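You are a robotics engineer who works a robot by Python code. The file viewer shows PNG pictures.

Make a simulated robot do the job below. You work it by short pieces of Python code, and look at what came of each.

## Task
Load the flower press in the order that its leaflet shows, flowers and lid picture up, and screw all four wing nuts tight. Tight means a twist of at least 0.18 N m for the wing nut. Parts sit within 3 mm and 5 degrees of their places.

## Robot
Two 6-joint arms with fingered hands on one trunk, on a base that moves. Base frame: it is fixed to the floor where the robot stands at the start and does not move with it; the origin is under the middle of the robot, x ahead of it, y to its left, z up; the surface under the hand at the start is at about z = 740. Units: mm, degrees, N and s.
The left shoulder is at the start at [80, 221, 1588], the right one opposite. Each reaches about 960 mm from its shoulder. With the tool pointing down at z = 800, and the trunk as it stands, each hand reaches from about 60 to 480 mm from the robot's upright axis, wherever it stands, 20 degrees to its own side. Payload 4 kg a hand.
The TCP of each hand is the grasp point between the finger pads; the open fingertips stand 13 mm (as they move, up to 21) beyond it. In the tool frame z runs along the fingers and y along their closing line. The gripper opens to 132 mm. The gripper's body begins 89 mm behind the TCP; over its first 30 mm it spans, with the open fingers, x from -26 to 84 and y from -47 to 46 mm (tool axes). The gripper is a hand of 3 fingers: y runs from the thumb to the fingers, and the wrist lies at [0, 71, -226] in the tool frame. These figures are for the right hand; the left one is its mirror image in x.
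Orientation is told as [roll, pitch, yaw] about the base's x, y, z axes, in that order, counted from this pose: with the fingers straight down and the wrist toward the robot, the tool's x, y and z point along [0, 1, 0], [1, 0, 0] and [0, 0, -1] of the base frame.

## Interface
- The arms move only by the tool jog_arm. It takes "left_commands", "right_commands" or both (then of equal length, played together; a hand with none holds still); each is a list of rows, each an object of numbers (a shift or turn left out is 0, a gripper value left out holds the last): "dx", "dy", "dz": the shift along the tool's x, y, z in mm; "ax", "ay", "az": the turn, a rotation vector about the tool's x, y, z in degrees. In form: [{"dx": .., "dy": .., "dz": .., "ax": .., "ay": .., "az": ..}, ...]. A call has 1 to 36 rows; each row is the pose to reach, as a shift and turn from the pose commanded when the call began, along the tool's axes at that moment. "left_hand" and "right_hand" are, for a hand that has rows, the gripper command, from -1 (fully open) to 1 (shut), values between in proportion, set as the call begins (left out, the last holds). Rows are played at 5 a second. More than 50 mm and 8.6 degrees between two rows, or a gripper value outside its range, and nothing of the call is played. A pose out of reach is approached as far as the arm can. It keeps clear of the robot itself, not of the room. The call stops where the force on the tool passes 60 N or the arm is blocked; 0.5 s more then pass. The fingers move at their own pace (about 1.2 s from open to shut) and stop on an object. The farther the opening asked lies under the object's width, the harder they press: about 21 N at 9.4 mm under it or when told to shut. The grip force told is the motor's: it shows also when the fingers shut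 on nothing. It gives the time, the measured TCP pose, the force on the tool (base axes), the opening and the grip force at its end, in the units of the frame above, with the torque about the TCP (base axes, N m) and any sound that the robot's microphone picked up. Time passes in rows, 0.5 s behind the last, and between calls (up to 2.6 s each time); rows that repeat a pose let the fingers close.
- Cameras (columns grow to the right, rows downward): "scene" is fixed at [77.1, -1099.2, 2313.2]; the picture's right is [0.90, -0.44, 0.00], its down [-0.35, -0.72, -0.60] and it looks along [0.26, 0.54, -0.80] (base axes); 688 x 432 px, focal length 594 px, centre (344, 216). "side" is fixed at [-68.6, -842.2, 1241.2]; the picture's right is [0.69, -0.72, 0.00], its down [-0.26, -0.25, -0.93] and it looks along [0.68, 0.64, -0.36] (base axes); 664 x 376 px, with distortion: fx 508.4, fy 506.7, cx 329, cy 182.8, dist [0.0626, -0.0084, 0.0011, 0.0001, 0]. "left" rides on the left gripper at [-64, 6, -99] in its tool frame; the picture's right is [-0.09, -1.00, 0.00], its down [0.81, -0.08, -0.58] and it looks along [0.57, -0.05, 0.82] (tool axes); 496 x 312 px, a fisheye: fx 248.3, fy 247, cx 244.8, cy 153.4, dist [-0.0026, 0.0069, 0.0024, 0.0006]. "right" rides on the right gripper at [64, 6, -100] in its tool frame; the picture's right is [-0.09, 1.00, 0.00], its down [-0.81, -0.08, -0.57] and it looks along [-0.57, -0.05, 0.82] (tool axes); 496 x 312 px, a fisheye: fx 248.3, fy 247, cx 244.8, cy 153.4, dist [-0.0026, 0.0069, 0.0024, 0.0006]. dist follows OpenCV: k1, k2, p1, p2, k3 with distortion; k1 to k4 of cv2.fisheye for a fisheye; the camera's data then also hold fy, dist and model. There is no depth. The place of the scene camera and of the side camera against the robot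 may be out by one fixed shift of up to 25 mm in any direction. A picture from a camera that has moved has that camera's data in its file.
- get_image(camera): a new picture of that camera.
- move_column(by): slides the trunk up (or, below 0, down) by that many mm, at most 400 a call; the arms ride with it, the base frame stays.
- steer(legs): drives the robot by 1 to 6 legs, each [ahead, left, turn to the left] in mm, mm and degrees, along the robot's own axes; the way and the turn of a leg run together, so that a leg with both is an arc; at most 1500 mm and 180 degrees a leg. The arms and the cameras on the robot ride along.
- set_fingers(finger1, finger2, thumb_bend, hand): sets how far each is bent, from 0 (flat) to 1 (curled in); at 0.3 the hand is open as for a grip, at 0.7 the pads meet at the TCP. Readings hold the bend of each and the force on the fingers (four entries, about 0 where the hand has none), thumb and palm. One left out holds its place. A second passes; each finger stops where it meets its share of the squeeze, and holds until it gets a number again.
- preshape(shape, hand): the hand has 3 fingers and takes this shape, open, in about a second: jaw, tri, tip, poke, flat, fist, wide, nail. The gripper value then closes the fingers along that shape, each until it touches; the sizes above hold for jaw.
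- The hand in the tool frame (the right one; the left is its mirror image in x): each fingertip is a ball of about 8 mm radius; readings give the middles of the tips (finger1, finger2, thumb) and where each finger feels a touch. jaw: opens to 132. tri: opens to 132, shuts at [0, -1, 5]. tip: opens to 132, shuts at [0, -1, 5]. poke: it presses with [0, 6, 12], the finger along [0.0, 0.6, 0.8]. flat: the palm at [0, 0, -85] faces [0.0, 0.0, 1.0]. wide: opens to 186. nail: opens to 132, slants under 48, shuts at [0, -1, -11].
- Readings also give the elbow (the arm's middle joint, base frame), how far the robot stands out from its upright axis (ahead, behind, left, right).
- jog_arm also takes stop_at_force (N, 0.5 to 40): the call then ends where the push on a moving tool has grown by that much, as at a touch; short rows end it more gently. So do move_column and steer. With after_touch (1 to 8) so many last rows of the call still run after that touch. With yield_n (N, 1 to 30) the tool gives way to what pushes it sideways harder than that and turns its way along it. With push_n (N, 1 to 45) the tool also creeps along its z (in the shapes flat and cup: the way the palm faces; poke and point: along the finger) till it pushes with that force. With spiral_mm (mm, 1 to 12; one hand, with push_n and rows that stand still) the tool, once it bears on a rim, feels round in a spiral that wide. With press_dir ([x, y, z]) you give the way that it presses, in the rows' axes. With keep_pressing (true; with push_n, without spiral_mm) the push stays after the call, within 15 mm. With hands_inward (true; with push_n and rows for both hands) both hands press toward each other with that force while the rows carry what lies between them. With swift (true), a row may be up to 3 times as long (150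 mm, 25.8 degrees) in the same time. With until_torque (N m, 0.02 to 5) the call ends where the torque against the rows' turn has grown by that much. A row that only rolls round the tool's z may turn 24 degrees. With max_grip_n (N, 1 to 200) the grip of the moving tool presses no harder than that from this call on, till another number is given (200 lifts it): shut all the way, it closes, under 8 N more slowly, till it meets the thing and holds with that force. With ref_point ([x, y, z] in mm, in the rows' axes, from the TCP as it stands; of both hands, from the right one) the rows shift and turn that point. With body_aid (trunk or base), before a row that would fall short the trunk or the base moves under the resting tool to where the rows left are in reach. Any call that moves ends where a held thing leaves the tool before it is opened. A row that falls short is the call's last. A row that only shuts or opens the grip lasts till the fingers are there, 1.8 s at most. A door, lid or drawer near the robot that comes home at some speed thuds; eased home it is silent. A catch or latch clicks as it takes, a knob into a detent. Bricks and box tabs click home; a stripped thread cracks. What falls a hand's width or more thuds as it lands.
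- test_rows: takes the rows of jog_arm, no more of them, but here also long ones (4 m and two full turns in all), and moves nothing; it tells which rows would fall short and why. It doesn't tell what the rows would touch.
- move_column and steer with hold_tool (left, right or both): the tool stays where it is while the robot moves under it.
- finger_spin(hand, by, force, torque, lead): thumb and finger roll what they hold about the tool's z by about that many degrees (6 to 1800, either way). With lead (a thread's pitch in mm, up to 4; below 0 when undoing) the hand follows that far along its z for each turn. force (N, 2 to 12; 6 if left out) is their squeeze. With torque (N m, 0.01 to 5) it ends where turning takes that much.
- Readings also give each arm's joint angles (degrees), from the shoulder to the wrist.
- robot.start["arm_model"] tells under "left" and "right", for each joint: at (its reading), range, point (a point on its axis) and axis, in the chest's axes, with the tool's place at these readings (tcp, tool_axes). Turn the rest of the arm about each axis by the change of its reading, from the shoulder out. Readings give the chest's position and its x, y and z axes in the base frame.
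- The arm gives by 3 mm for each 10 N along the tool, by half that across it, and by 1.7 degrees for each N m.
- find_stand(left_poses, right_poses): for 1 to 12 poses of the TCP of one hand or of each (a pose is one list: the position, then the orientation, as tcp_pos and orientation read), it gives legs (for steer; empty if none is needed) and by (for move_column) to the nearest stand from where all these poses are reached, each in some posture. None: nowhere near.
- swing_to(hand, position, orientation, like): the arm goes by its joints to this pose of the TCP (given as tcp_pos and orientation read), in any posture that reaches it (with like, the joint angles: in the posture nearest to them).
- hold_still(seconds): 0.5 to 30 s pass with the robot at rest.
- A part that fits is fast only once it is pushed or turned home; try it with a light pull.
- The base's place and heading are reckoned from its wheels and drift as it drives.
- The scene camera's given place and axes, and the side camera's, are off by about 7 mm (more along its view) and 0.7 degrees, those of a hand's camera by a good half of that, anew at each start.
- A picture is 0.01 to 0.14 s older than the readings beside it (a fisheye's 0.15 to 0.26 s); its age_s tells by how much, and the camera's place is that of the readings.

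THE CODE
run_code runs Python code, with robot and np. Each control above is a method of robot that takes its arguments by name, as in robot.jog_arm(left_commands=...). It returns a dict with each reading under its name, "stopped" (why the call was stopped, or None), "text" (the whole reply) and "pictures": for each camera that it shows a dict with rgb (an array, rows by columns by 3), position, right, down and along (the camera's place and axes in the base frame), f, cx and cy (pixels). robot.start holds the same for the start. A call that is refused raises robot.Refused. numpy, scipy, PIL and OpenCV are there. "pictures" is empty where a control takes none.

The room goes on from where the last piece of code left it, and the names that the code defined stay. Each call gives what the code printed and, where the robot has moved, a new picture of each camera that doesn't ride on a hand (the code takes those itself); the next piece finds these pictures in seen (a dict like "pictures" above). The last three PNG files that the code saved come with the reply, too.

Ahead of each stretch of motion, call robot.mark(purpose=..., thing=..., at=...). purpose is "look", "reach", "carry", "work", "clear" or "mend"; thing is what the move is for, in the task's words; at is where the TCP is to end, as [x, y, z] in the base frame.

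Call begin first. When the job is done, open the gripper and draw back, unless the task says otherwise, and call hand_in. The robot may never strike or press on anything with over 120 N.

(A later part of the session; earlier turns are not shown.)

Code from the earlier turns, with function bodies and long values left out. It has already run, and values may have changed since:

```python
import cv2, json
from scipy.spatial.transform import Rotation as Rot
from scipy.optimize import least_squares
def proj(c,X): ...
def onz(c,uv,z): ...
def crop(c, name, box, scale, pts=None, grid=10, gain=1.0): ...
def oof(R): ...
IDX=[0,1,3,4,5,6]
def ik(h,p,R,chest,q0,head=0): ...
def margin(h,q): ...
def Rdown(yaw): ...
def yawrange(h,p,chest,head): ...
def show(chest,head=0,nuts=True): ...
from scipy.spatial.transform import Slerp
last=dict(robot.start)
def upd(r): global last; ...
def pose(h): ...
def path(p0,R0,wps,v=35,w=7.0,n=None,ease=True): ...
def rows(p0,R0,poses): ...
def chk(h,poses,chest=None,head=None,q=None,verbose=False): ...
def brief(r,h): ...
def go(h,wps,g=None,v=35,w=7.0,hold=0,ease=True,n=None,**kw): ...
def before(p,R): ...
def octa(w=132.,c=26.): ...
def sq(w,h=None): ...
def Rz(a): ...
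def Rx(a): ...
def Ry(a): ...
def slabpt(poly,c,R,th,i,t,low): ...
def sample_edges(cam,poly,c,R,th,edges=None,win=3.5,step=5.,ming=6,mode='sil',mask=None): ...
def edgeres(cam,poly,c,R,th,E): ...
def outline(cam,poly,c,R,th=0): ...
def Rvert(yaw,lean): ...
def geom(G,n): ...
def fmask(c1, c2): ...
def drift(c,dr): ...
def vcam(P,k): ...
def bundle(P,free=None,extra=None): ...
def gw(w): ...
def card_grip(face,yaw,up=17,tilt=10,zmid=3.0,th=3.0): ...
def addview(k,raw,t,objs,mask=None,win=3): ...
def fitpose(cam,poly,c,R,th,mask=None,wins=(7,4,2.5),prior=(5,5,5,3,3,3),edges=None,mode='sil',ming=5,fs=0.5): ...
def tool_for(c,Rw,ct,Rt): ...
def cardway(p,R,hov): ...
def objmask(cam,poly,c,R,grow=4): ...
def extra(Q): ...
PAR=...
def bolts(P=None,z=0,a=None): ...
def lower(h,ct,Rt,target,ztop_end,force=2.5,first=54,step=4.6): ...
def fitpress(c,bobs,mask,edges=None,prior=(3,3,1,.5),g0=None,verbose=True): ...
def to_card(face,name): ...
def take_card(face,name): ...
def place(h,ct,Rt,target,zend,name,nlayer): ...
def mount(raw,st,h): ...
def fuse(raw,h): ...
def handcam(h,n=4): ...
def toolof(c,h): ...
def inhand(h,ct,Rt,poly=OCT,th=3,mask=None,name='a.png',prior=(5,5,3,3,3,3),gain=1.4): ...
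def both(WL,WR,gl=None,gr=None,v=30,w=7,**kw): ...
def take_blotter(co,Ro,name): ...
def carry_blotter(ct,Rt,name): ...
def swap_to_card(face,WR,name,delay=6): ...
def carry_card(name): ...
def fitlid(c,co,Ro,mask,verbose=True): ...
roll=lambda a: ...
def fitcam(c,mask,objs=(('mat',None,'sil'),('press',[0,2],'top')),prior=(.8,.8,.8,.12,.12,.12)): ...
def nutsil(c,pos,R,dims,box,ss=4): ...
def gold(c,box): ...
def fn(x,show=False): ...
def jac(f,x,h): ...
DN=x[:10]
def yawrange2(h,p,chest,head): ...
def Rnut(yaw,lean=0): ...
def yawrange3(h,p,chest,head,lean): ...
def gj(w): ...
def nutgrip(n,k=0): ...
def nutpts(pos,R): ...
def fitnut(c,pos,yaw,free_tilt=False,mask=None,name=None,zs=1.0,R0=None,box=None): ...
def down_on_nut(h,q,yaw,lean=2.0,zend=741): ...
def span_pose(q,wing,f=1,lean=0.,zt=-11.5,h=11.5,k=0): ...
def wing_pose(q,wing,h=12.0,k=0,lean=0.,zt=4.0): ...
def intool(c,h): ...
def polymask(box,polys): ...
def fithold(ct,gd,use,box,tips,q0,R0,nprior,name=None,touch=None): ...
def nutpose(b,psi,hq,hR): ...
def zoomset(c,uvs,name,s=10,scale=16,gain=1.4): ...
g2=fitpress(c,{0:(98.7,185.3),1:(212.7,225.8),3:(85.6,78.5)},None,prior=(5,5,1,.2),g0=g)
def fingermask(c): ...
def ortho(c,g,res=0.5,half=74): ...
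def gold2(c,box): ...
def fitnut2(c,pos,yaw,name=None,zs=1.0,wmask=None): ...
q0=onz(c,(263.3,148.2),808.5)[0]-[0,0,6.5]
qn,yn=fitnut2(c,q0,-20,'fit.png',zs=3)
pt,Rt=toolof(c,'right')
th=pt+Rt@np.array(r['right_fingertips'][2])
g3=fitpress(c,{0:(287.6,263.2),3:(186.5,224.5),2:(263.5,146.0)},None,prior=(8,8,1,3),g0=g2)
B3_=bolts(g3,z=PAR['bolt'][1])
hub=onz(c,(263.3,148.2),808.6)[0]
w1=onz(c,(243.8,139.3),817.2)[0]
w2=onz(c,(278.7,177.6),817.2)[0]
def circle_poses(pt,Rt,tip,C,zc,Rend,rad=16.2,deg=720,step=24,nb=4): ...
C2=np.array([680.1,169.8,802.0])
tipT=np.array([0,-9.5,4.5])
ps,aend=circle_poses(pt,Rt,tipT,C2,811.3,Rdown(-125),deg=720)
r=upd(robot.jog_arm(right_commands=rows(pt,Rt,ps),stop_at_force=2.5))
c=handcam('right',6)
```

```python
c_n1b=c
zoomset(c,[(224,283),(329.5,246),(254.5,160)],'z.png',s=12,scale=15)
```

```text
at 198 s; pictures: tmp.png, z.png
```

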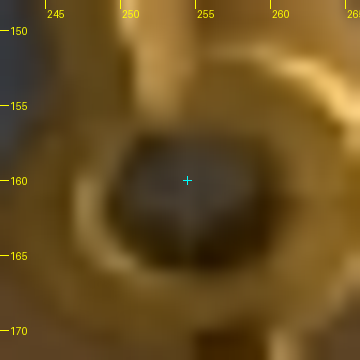

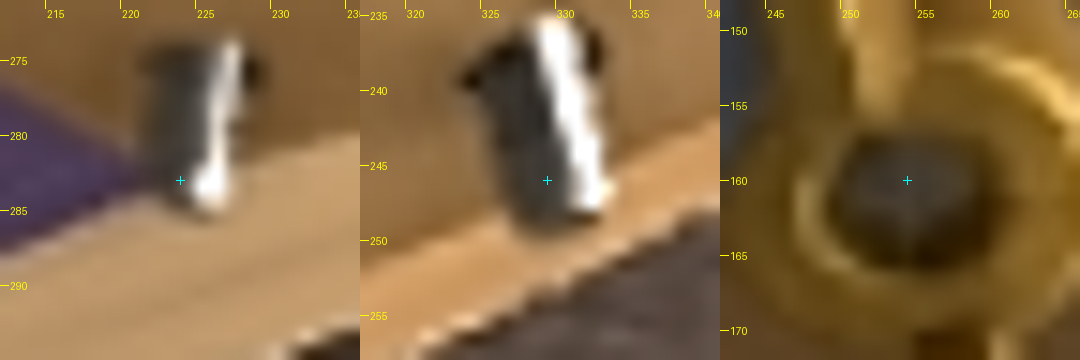

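```python
g4=fitpress(c,{0:(224.3,283.8),1:(330.0,247.2),2:(254.3,159.3)},None,prior=(20,20,1,15),g0=g3)
B4=bolts(g4,z=PAR['bolt'][1]); print(B4)
hub=onz(c,(254.7,161.3),808.6)[0]; print('hub',hub)
w1=onz(c,(247.6,148.5),817.2)[0]; w2=onz(c,(261.8,193),817.2)[0]; print(np.linalg.norm(w1-w2),(w1+w2)/2,np.degrees(np.arctan2(*(w1-w2)[1::-1])))
pt,Rt=toolof(c,'right'); th=pt+Rt@np.array(r['right_fingertips'][2]); print('thumb',th-hub)
# candidate hold poses for the left hand: thumb vertical, hand leaning to azimuth az
def holdR(az,lean=37):
    return Rdown(az)@Rx(lean)
for lean in (37,-37):
    R=holdR(90,lean); print(lean,(R@np.array([0,0.6,0.8])).round(2),(R@np.array([0,71,-226])).round())
```

```text
press [620.81 213.17 760.44  -4.87] 0 [ 0.08 -0.15  0.06  0.53 -0.07 -0.1 ]
[[569.12 274.49 805.98]
 [559.48 161.48 805.98]
 [672.49 151.84 805.98]
 [682.13 264.85 805.98]]
hub [672.74 151.38 808.6 ]
30.88132924195312 [672.04 151.81 817.2 ] -25.326791293533397
thumb [16.62  3.85  2.85]
37 [-0. -0. -1.] [  0. 193. 138.]
-37 [ 0.    0.96 -0.28] [ -0. -79. 223.]
at 198 s; pictures: none, as the robot has not moved
```

```python
def lidpt(g,lx,ly,z=36.2): return g[:3]+Rz(g[3])@np.array([lx,ly,z])
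pk=np.array([0,6,12.0])
pl,Rl=pose('left')
for (lx,ly) in [(0,48),(-35,45),(35,45),(0,0)]:
  for az in (60,80,100,120,140,160,180):
    R=holdR(az); P=lidpt(g4,lx,ly)-R@pk
    ps=path(pl,Rl,[(P+[0,20,50],R),(P,R)],35,7)
    print((lx,ly),az,end=' '); chk('left',ps)
```

```text
(0, 48) 60 left 27 rows; margin -140.6 err 4.4 max step 14.3 end [   4.   50.   10.   56. -114. -313.]
(0, 48) 80 left 24 rows; margin -114.8 err 0.0 max step 7.0 end [   8.   27.   52.   72. -108. -287.]
(0, 48) 100 left 22 rows; margin -103.7 err 0.0 max step 7.1 end [   9.   14.   71.   77.  -93. -276.]
(0, 48) 120 left 19 rows; margin -96.0 err 0.0 max step 7.9 end [   8.    3.   85.   77.  -73. -268.]
(0, 48) 140 left 16 rows; margin -87.9 err 0.0 max step 10.2 end [   3.   -6.   95.   74.  -49. -260.]
(0, 48) 160 left 14 rows; margin -65.8 err 0.0 max step 15.4 end [  -7.  -12.  100.   56.  -21. -238.]
(0, 48) 180 left 12 rows; margin 15.6 err 0.0 max step 11.0 end [ -20.  -12.  100.  -52.  -19. -126.]
(-35, 45) 60 left 27 rows; margin -125.8 err 0.0 max step 7.4 end [   5.   33.   42.   63. -122. -298.]
(-35, 45) 80 left 24 rows; margin -111.1 err 0.0 max step 7.1 end [   8.   20.   63.   73. -110. -283.]
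(-35, 45) 100 left 22 rows; margin -102.1 err 0.0 max step 7.1 end [  11.    8.   79.   77.  -94. -274.]
(-35, 45) 120 left 19 rows; margin -95.6 err 0.0 max step 8.0 end [  10.   -3.   91.   77.  -74. -268.]
(-35, 45) 140 left 16 rows; margin -88.6 err 0.0 max step 10.2 end [   4.  -12.  100.   74.  -50. -261.]
(-35, 45) 160 left 14 rows; margin -67.3 err 0.0 max step 15.9 end [  -7.  -17.  105.   57.  -20. -239.]
(-35, 45) 180 left 12 rows; margin 15.4 err 0.0 max step 11.3 end [ -22.  -17.  105.  -57.  -20. -120.]
(35, 45) 60 left 27 rows; margin -143.6 err 34.9 max step 20.2 end [   3.   55.    2.   54. -112. -316.]
(35, 45) 80 left 24 rows; margin -120.4 err 0.0 max step 8.0 end [   6.   35.   37.   71. -105. -292.]
(35, 45) 100 left 22 rows; margin -105.8 err 0.0 max step 7.1 end [   8.   20.   63.   77.  -91. -278.]
(35, 45) 120 left 19 rows; margin -96.7 err 0.0 max step 8.1 end [   7.    8.   79.   77.  -71. -269.]
(35, 45) 140 left 16 rows; margin -87.6 err 0.0 max step 10.4 end [   2.   -1.   90.   73.  -47. -260.]
(35, 45) 160 left 14 rows; margin -63.8 err 0.0 max step 15.3 end [  -8.   -7.   95.   54.  -20. -236.]
(35, 45) 180 left 12 rows; margin 15.8 err 0.0 max step 10.5 end [ -19.   -7.   95.  -50.  -19. -128.]
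(0, 0) 60 left 27 rows; margin -131.4 err 0.0 max step 10.9 end [  -1.   42.   24.   62. -114. -303.]
(0, 0) 80 left 24 rows; margin -111.7 err 0.0 max step 6.8 end [   3.   24.   56.   74. -104. -284.]
(0, 0) 100 left 22 rows; margin -101.6 err 0.0 max step 7.0 end [   4.   12.   74.   77.  -87. -274.]
(0, 0) 120 left 19 rows; margin -94.0 err 0.0 max step 8.1 end [   2.    1.   87.   77.  -66. -266.]
(0, 0) 140 left 16 rows; margin -84.4 err 0.0 max step 11.0 end [  -5.   -7.   96.   71.  -41. -256.]
(0, 0) 160 left 14 rows; margin -44.4 err 0.0 max step 15.0 end [ -16.  -12.  100.   35.  -14. -216.]
(0, 0) 180 left 12 rows; margin 16.1 err 0.0 max step 9.1 end [ -29.  -10.   99.  -63.  -27. -114.]
at 198 s; pictures: none, as the robot has not moved
```

```python
def handballs(h,p,R,q=None):
    s=1 if h=='right' else -1; L=[]
    for x in(-5,30,62):
        for y in(-25,25): L.append((s*x,y,-104,26))
    for z in(-140,-170,-200,-230,-255): L.append((0,0,z,48))
    L+= [(0,71,-226,62),(0,35,-226,58),(s*64,6,-125,28)]
    for x in(-12,12): L+=[(x,40,-75,16),(x,48,-50,14),(x,32,-22,12),(x,10,4,9)]
    L+=[(0,-40,-75,16),(0,-50,-50,14),(0,-32,-22,12),(0,-10,4,9)]
    L=np.array(L,float); return p+L[:,:3]@R.T,L[:,3]
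def gap(a,b): 
    return (np.linalg.norm(a[0][:,None]-b[0][None],axis=2)-a[1][:,None]-b[1][None]).min()
def leanR(yaw,az,lam):
    k=np.array([-np.sin(np.radians(az)),np.cos(np.radians(az)),0]); return Rot.from_rotvec(np.radians(lam)*k).as_matrix()@Rdown(yaw)
RH=[handballs('right',B4[i]+[0,0,9],Rdown(y)) for i in(1,2) for y in(-135,-110,-80,-50)]
import io,contextlib
chest=np.array(last['chest position']); ql=np.array(last['left_joint angles'])
for yaw in(-140,-160,-180):
  for az in(90,110,130):
    for lam in(30,40):
        R=leanR(yaw,az,lam); tipc=np.array([0,0,5.0]); P=lidpt(g4,0,48)+[0,0,8]-R@tipc
        q=ql.copy(); m=99
        for pp,RR in path(pl,Rl,[(P+[0,20,40],R),(P,R)],50,10):
            q,e=ik('left',pp,RR,chest,q,4.8); m=min(m,margin('left',q))
        Lb=handballs('left',P,R)
        print(yaw,az,lam,'margin',round(m),'e',round(e,1),q[IDX].round(),'gap',round(min(gap(Lb,b) for b in RH)),'down in tool',(R.T@[0,0,-1]).round(2))
```

```text
-140 90 30 margin 18 e 0.0 [  -5.    8.   93.    1.  -71. -132.] gap 16 down in tool [-0.38 -0.32  0.87]
-140 90 40 margin 17 e 0.0 [  -0.    8.   90.   13.  -69. -135.] gap 25 down in tool [-0.49 -0.41  0.77]
-140 110 30 margin 18 e 0.0 [  -7.    1.   98.   -3.  -61. -127.] gap 15 down in tool [-0.47 -0.17  0.87]
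-140 110 40 margin 18 e 0.0 [  -2.   -1.   97.    9.  -54. -132.] gap 24 down in tool [-0.6  -0.22  0.77]
-140 130 30 margin 18 e 0.0 [ -11.   -4.  102.  -14.  -52. -119.] gap 7 down in tool [-0.5  -0.    0.87]
-140 130 40 margin 18 e 0.0 [  -7.   -7.  101.   -6.  -41. -120.] gap 15 down in tool [-0.64 -0.    0.77]
-160 90 30 margin 16 e 0.0 [  -3.    6.   93.   14.  -62. -154.] gap 25 down in tool [-0.47 -0.17  0.87]
-160 90 40 margin 13 e 0.0 [   2.    6.   90.   27.  -61. -159.] gap 37 down in tool [-0.6  -0.22  0.77]
-160 110 30 margin 16 e 0.0 [  -4.   -0.   98.   11.  -51. -153.] gap 25 down in tool [-0.5  -0.    0.87]
-160 110 40 margin 12 e 0.0 [   1.   -2.   96.   26.  -46. -160.] gap 34 down in tool [-0.64 -0.    0.77]
-160 130 30 margin 17 e 0.0 [  -8.   -5.  102.    1.  -40. -146.] gap 20 down in tool [-0.47  0.17  0.87]
-160 130 40 margin 15 e 0.0 [  -4.   -8.  100.   16.  -30. -155.] gap 26 down in tool [-0.6   0.22  0.77]
-180 90 30 margin -9 e 0.0 [   0.    5.   92.   31.  -59. -181.] gap 38 down in tool [-0.5  -0.    0.87]
-180 90 40 margin -14 e 0.0 [   5.    6.   87.   44.  -59. -186.] gap 44 down in tool [-0.64 -0.    0.77]
-180 110 30 margin -12 e 0.0 [  -1.   -1.   97.   31.  -47. -184.] gap 36 down in tool [-0.47  0.17  0.87]
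-180 110 40 margin -22 e 0.0 [   4.   -2.   93.   48.  -45. -194.] gap 44 down in tool [-0.6   0.22  0.77]
-180 130 30 margin -12 e 0.0 [  -4.   -6.  100.   27.  -36. -184.] gap 24 down in tool [-0.38  0.32  0.87]
-180 130 40 margin -30 e 0.0 [  -0.   -8.   97.   50.  -29. -202.] gap 41 down in tool [-0.49  0.41  0.77]
at 198 s; pictures: none, as the robot has not moved
```

```python
RHold=leanR(-160,110,35); tipF=np.array([-12,38,8.0])
HP=lidpt(g4,0,47)
P=HP+[0,0,8+14]-RHold@tipF; print(P,oof(RHold))
ps=path(pl,Rl,[(P+[0,45,35],RHold),(P,RHold)],35,7); chk('left',ps)
print(min(gap(handballs('left',p,R),handballs('right',*pose('right'))) for p,R in ps), min((handballs('left',p,R)[0][:,2]-handballs('left',p,R)[1]).min() for p,R in ps))
robot.mark(purpose='reach', thing='lid of the flower press', at=list(map(float,P-[0,0,14])))
r=go('left',[(P+[0,45,35],RHold),(P,RHold)],g=gw(60),v=35,w=7,hold=1,max_grip_n=200)
print(r['left_fingertips'],r['left_bend'])
cl=handcam('left',6)
crop(cl,'l.png',(0,0,496,312),3,pts=proj(cl,np.vstack([B4,HP])),gain=1.3)
pl,Rl=pose('left'); print([(pl+Rl@np.array(t)).round(1) for t in r['left_fingertips']])
```

```text
[662.3  268.07 832.07] [  35.    0. -160.]
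left 10 rows; margin 12.5 err 0.0 max step 6.5 end [  -1.    5.   95.   18.  -51. -155.]
66.68932263199576 812.9153574796705
left t 201.0 stop None pos [661.0, 268.9, 832.0] ori [34.9, 0.2, -160.1] F [0.0, -0.1, -0.2] T [-0.02, 0.0, 0.01] open 59.7 grip 0.0 ff [0.0, 0.0, 0.0, 0.0, 0.0, 0.0] q [-1.5, 4.0, 0.0, 95.8, 17.6, -51.1, -155.3]
[[-12.1, 39.0, 5.3], [11.9, 37.6, 5.6], [0.9, -38.8, 4.6]] [0.51, 0.52, 0.52]
[array([622. , 262.1, 820.6]), array([630.1, 243.9, 834.1]), array([698.6, 278.9, 828.9])]
at 201 s; pictures: scene, side, l.png
```

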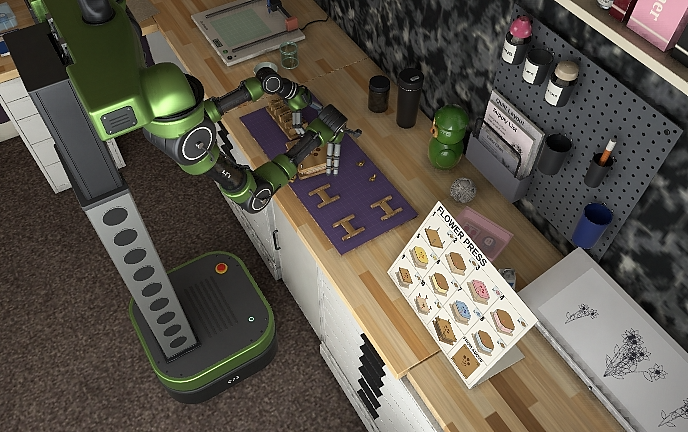

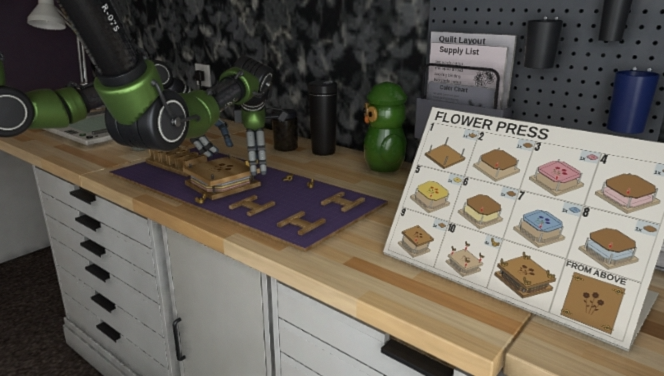

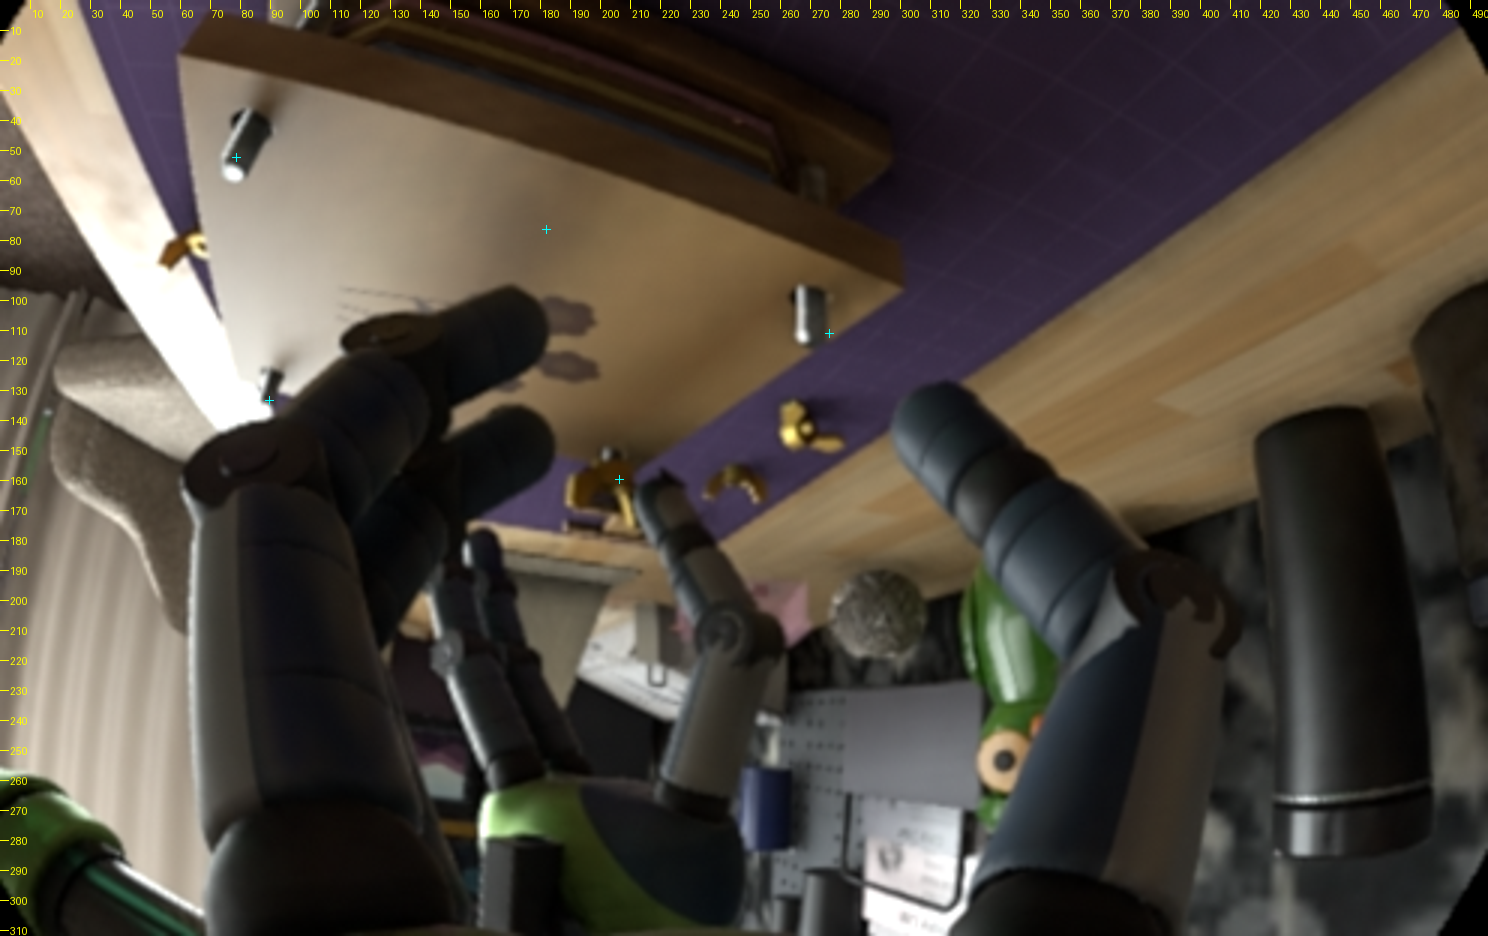

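```python
pl,Rl=pose('left')
robot.mark(purpose='work', thing='hold the flower press down', at=list(map(float,pl-[0,0,16])))
r=upd(robot.jog_arm(left_commands=rows(pl,Rl,[(pl-[0,0,z],Rl) for z in(4,8,12,15,17,19,21)]),stop_at_force=3)); brief(r,'left')
dn=Rl.T@np.array([0,0,-1.0])
r=upd(robot.jog_arm(left_commands=[dict(dz=0)]*6,push_n=15,press_dir=[float(v) for v in dn],keep_pressing=True)); brief(r,'left')
print(r['left_mean force'],r['left_fingertips'],r.get('left_touch'))
cl=handcam('left',6); cl_a=cl
crop(cl,'l.png',(150,100,290,210),9,gain=1.8)
c=handcam('right',6)
crop(c,'r.png',(0,0,496,312),3,gain=1.3,pts=proj(c,B4))
```

```text
left t 202.7 stop stopped in row 6 (left hand): the force on the tool changed by as much as was asked; the commanded pose now lies on the row's line, as far along as the tool got pos [660.7, 268.6, 817.7] ori [34.9, 0.1, -160.0] F [-0.4, -0.8, -0.2] T [-0.01, -0.01, 0.0] open 59.3 grip 0.0 ff [0.1, 0.0, 0.1, 0.0, 0.0, 0.0] q [-1.4, 3.9, 0.0, 93.7, 18.2, -49.2, -156.2]
left t 204.6 stop None pos [660.9, 268.3, 815.8] ori [35.3, -0.6, -160.0] F [1.2, 0.7, 15.6] T [-0.09, 0.6, -0.03] open 59.4 grip 0.1 ff [15.5, 0.0, 0.0, 0.0, 0.1, 0.0] q [-1.1, 4.5, 0.0, 92.6, 18.9, -49.3, -156.4]
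[-0.81, 0.4, 13.02] [[-12.3, 38.3, 5.5], [11.9, 37.6, 5.6], [0.9, -38.8, 4.6]] [[-16.2, 38.3, 13.4], None, None]
at 205 s; pictures: scene, side, l.png, r.png
```

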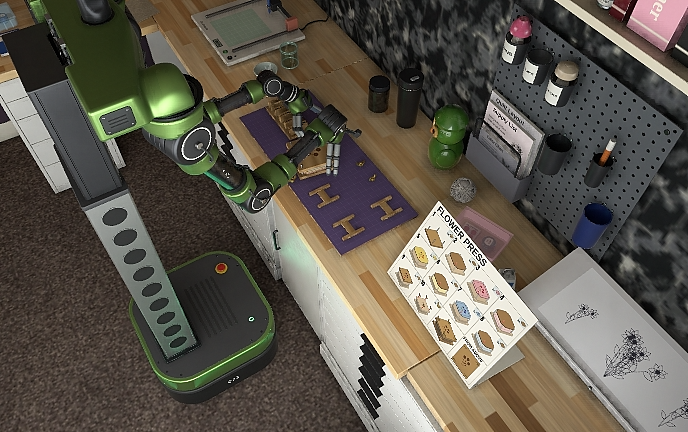

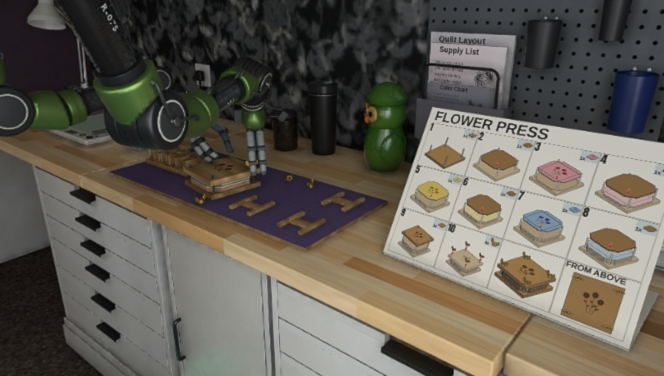

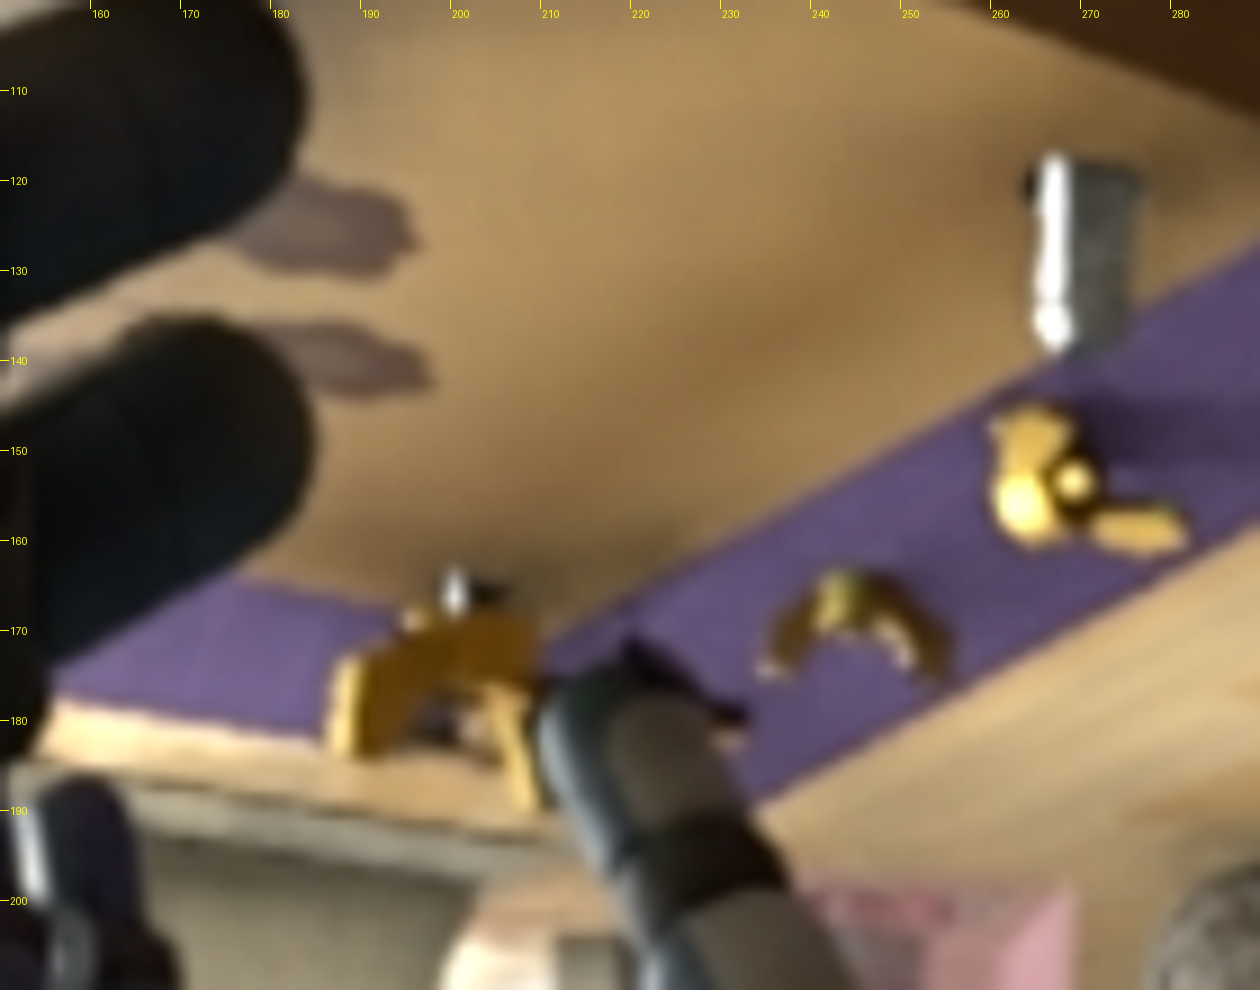

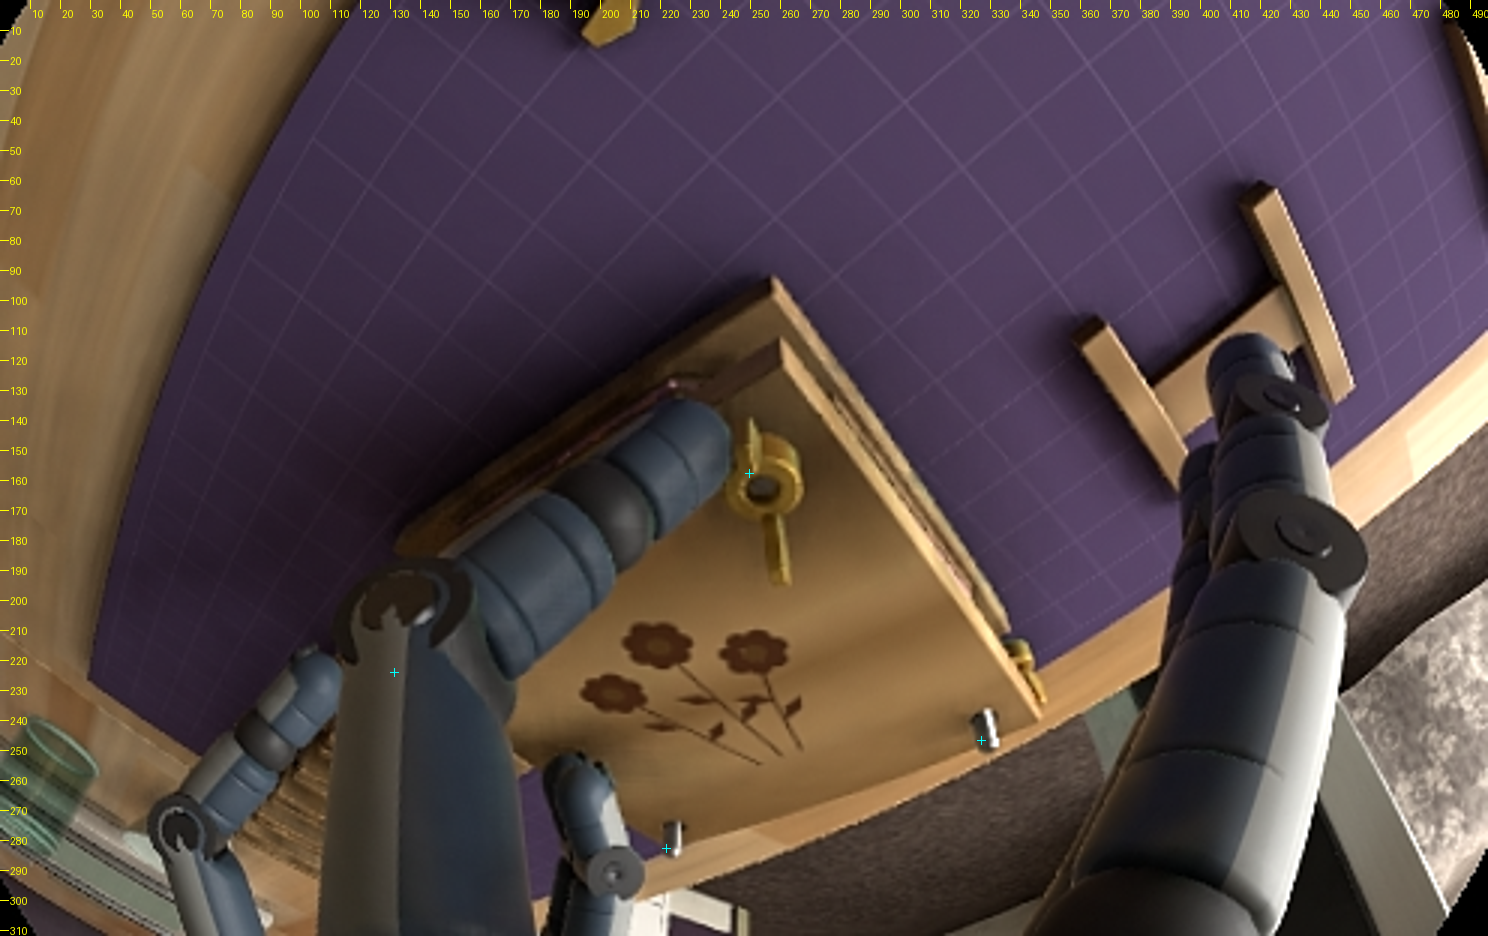

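```python
brief(r,'right'); print(r['right_fingertips'],r['right_bend'],r.get('right_touch'),r['right_mean force'],r['chest position'])
crop(c,'r2.png',(215,120,295,205),13,gain=1.6)
pt,Rt=toolof(c,'right'); print(pt,oof(Rt),pose('right')[0])
```

```text
right t 204.6 stop None pos [681.4, 145.8, 815.6] ori [0.3, 0.7, -125.3] F [0.2, 0.3, 0.1] T [0.01, -0.03, 0.0] open 85.6 grip 0.1 ff [0.0, 0.0, 0.0, 0.0, 0.2, 0.1] q [-17.1, 18.0, 0.0, 81.1, 22.7, -64.9, 143.8]
[[12.4, 90.1, -2.9], [-12.3, 90.0, -3.0], [-0.4, -9.5, 4.2]] [0.15, 0.15, 0.7] None [0.62, 0.75, 0.51] [80.2, 114.6, 1369.1]
[681.33 145.21 815.71] [   0.31    0.7  -125.35] [681.4 145.8 815.6]
at 205 s; pictures: r2.png
```

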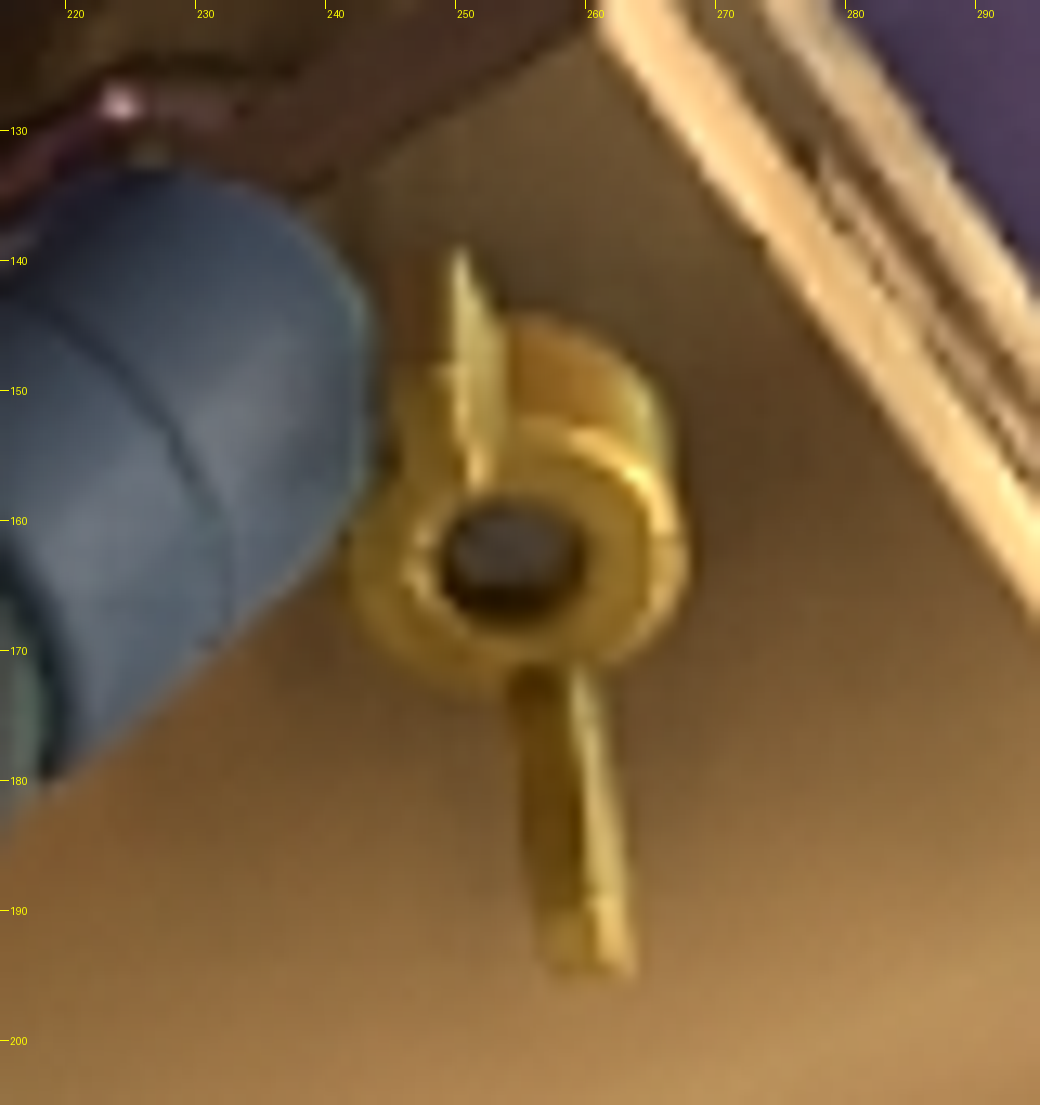

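```python
hub=onz(c,(254.4,163.0),808.9)[0]; print(hub)
tipT=np.array([0,-9.6,4.2]); th=pt+Rt@tipT; print(th-hub)
C2=hub-[0,0,6.6]
ps,aend=circle_poses(pt,Rt,tipT,C2,811.6,Rdown(-125),deg=360,nb=2)
print(len(ps),aend); chk('right',ps)
robot.mark(purpose='work', thing='wing nut', at=list(map(float,ps[-1][0])))
r=upd(robot.jog_arm(right_commands=rows(pt,Rt,ps),stop_at_force=7)); brief(r,'right'); brief(r,'left'); print(r['right_bend'],r['right_fingertips'],r.get('right_touch'))
print(r['text'].split('left_tcp_pos')[0], r['text'].split('chest axes')[1][80:])
c=handcam('right',6); cl=handcam('left',6)
crop(cl,'l.png',(150,100,290,210),9,gain=1.8)
crop(c,'r2.png',(170,90,330,220),8,gain=1.6,pts=proj(c,[C2+[0,0,6.6]]))
```

```text
[669.71 150.83 808.9 ]
[17.22  2.25  2.73]
17 -352.56721326730997
right 17 rows; margin 25.6 err 0.0 max step 1.6 end [-17.  19.  79.  23. -65. 144.]
right t 207.1 stop stopped in row 8 (right hand): the force on the tool changed by as much as was asked; the commanded pose now lies on the row's line, as far along as the tool got pos [662.0, 127.2, 815.2] ori [-0.1, 0.1, -124.9] F [-0.6, -0.3, 0.0] T [0.0, -0.02, 0.01] open 84.8 grip 0.1 ff [0.0, 0.1, 0.0, 0.1, 0.0, 0.0] q [-15.9, 14.2, 0.0, 86.8, 23.2, -67.9, 143.2]
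left t 207.1 stop stopped in row 8 (right hand): the force on the tool changed by as much as was asked; the commanded pose now lies on the row's line, as far along as the tool got pos [661.3, 268.2, 816.0] ori [35.3, -0.6, -160.0] F [-0.2, -0.2, 15.2] T [-0.14, 0.56, 0.01] open 59.7 grip 0.1 ff [15.5, 0.1, 0.1, 0.0, 0.1, 0.1] q [-1.2, 4.5, 0.0, 92.5, 18.9, -49.3, -156.3]
[0.15, 0.15, 0.69] [[12.4, 90.1, -2.9], [-12.3, 90.0, -3.0], [0.2, -9.3, 4.1]] None
t: 207.1
 
stopped in row 8 (right hand): the force on the tool changed by as much as was asked; the commanded pose now lies on the row's line, as far along as the tool got
at 207 s; pictures: scene, side, l.png, r2.png
```

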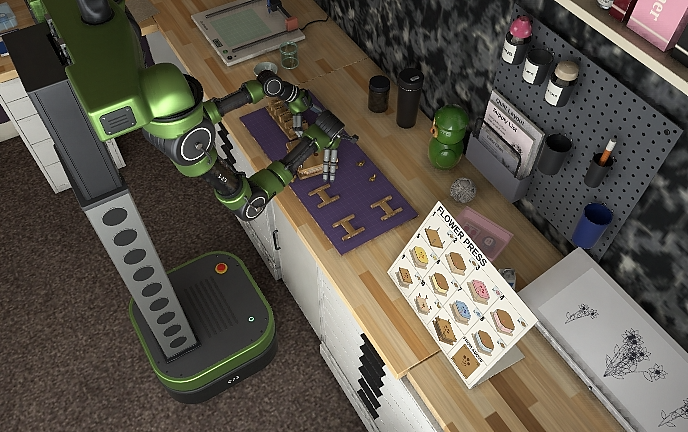

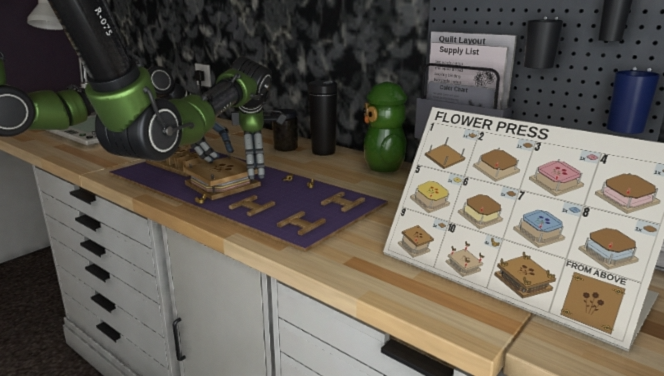

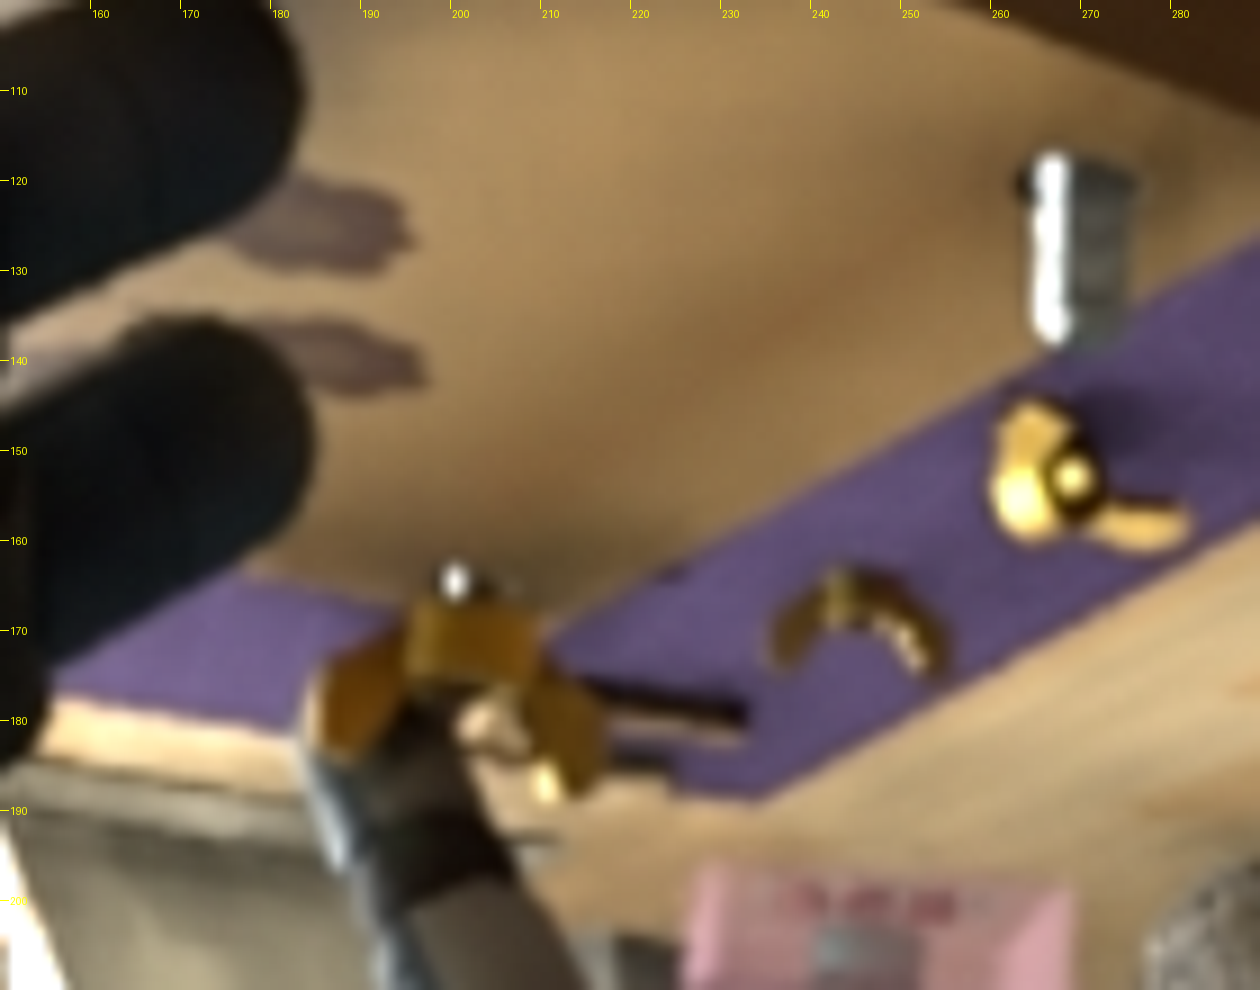

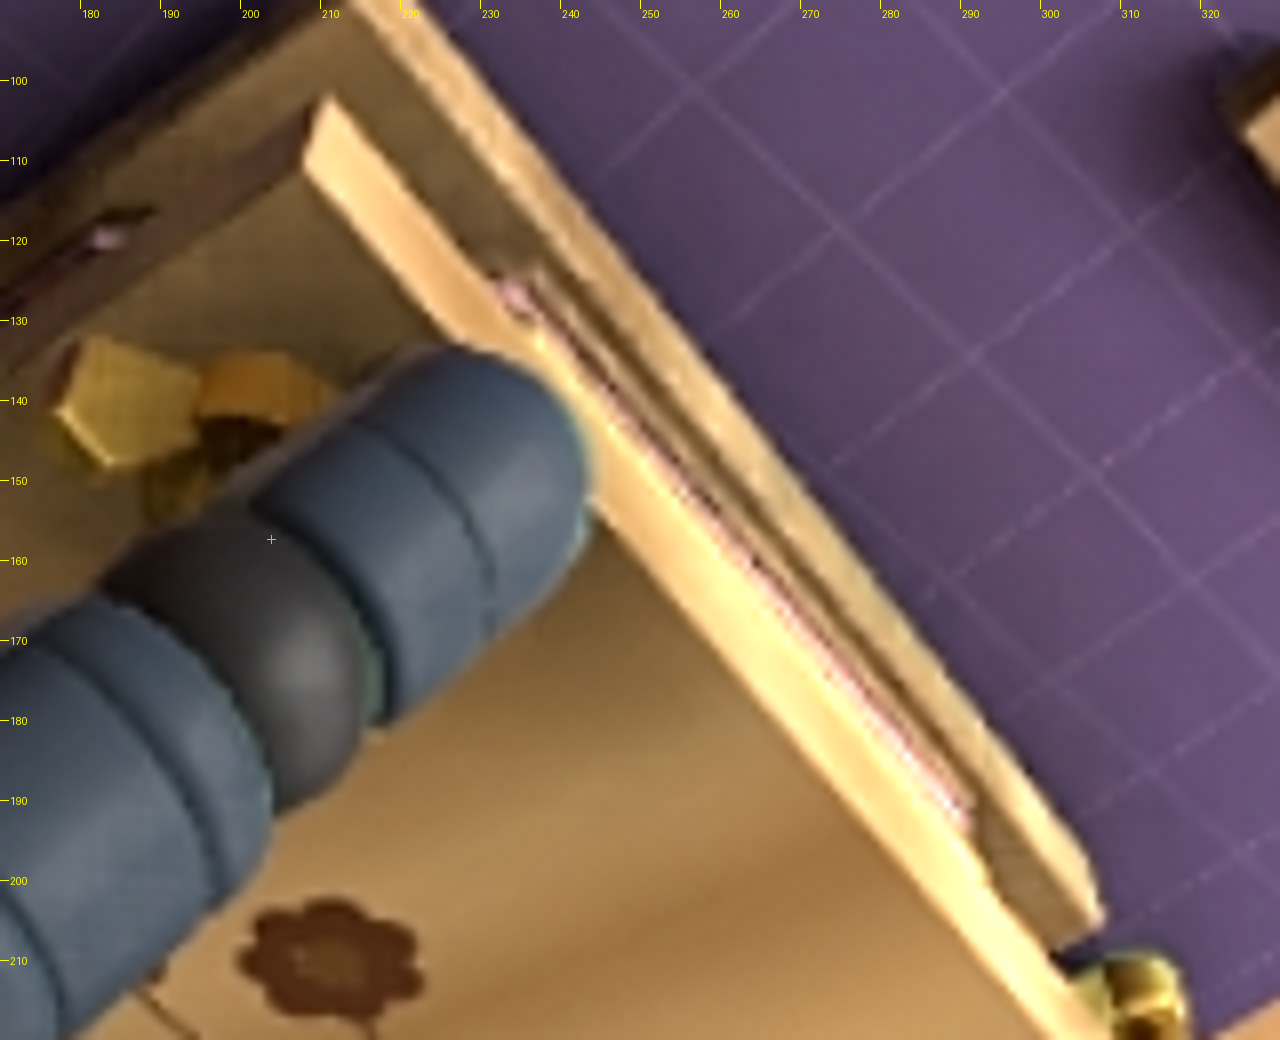

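```python
pt,Rt=toolof(c,'right')
w1=onz(c,(176.2,143.0),816.6)[0]; print(w1-C2, np.degrees(np.arctan2(*(w1-C2)[1::-1])))
th=pt+Rt@np.array(r['right_fingertips'][2]); print('thumb',th-C2,np.degrees(np.arctan2(*(th-C2)[1::-1])))
# the nut's axis in the frame of the pose readings
off=pose('right')[0]-pt; print(off)
p0,R0=pose('right')
robot.mark(purpose='mend', thing='wing nut: stand the thumb upright', at=list(map(float,p0+[0,0,18])))
r=go('right',[(p0+[0,0,18],R0)],v=10,n=2,ease=False)
r=upd(robot.preshape(shape='jaw',hand='right')); brief(r,'right'); print(r['right_fingertips'],r['right_bend']); brief(r,'left')
c=handcam('right',6); cl=handcam('left',6)
crop(cl,'l.png',(130,100,370,300),5,gain=1.8)
crop(c,'r2.png',(60,60,330,240),5,gain=1.6,pts=proj(c,[C2+[0,0,6.6]]))
```

```text
[18.55 -0.34 14.3 ] -1.0605162572073243
thumb [ -3.28 -16.74   9.48] -101.06783048325062
[ 1.04  0.64 -0.67]
right t 208.1 stop None pos [659.4, 124.1, 834.4] ori [-0.1, 0.1, -124.9] F [0.3, 0.0, 0.7] T [0.01, -0.02, -0.02] open 84.2 grip 0.0 ff [0.0, 0.1, 0.1, 0.0, 0.0, 0.0] q [-15.8, 14.2, 0.0, 89.7, 22.9, -70.6, 144.3]
right t 209.0 stop None pos [658.6, 122.3, 834.0] ori [-0.1, -0.1, -125.1] F [-3.3, -7.5, 2.7] T [-0.12, 0.04, -0.11] open 131.7 grip 0.0 ff [0.0, 0.0, 0.1, 0.0, 8.5, 0.1] q [-15.6, 14.1, 0.0, 89.8, 22.7, -70.9, 144.4]
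[[12.1, 75.7, 5.1], [-12.4, 75.1, 4.7], [0.1, -60.7, 9.7]] [0.29, 0.29, 0.31]
left t 209.0 stop None pos [660.9, 269.5, 816.8] ori [35.1, -0.3, -160.2] F [0.2, 5.6, 14.4] T [0.0, 0.45, -0.17] open 57.8 grip 0.1 ff [15.1, 0.0, 0.1, 0.0, 0.1, 0.1] q [-1.0, 4.6, 0.0, 92.5, 19.0, -49.2, -156.8]
at 209 s; pictures: scene, side, l.png, r2.png
```

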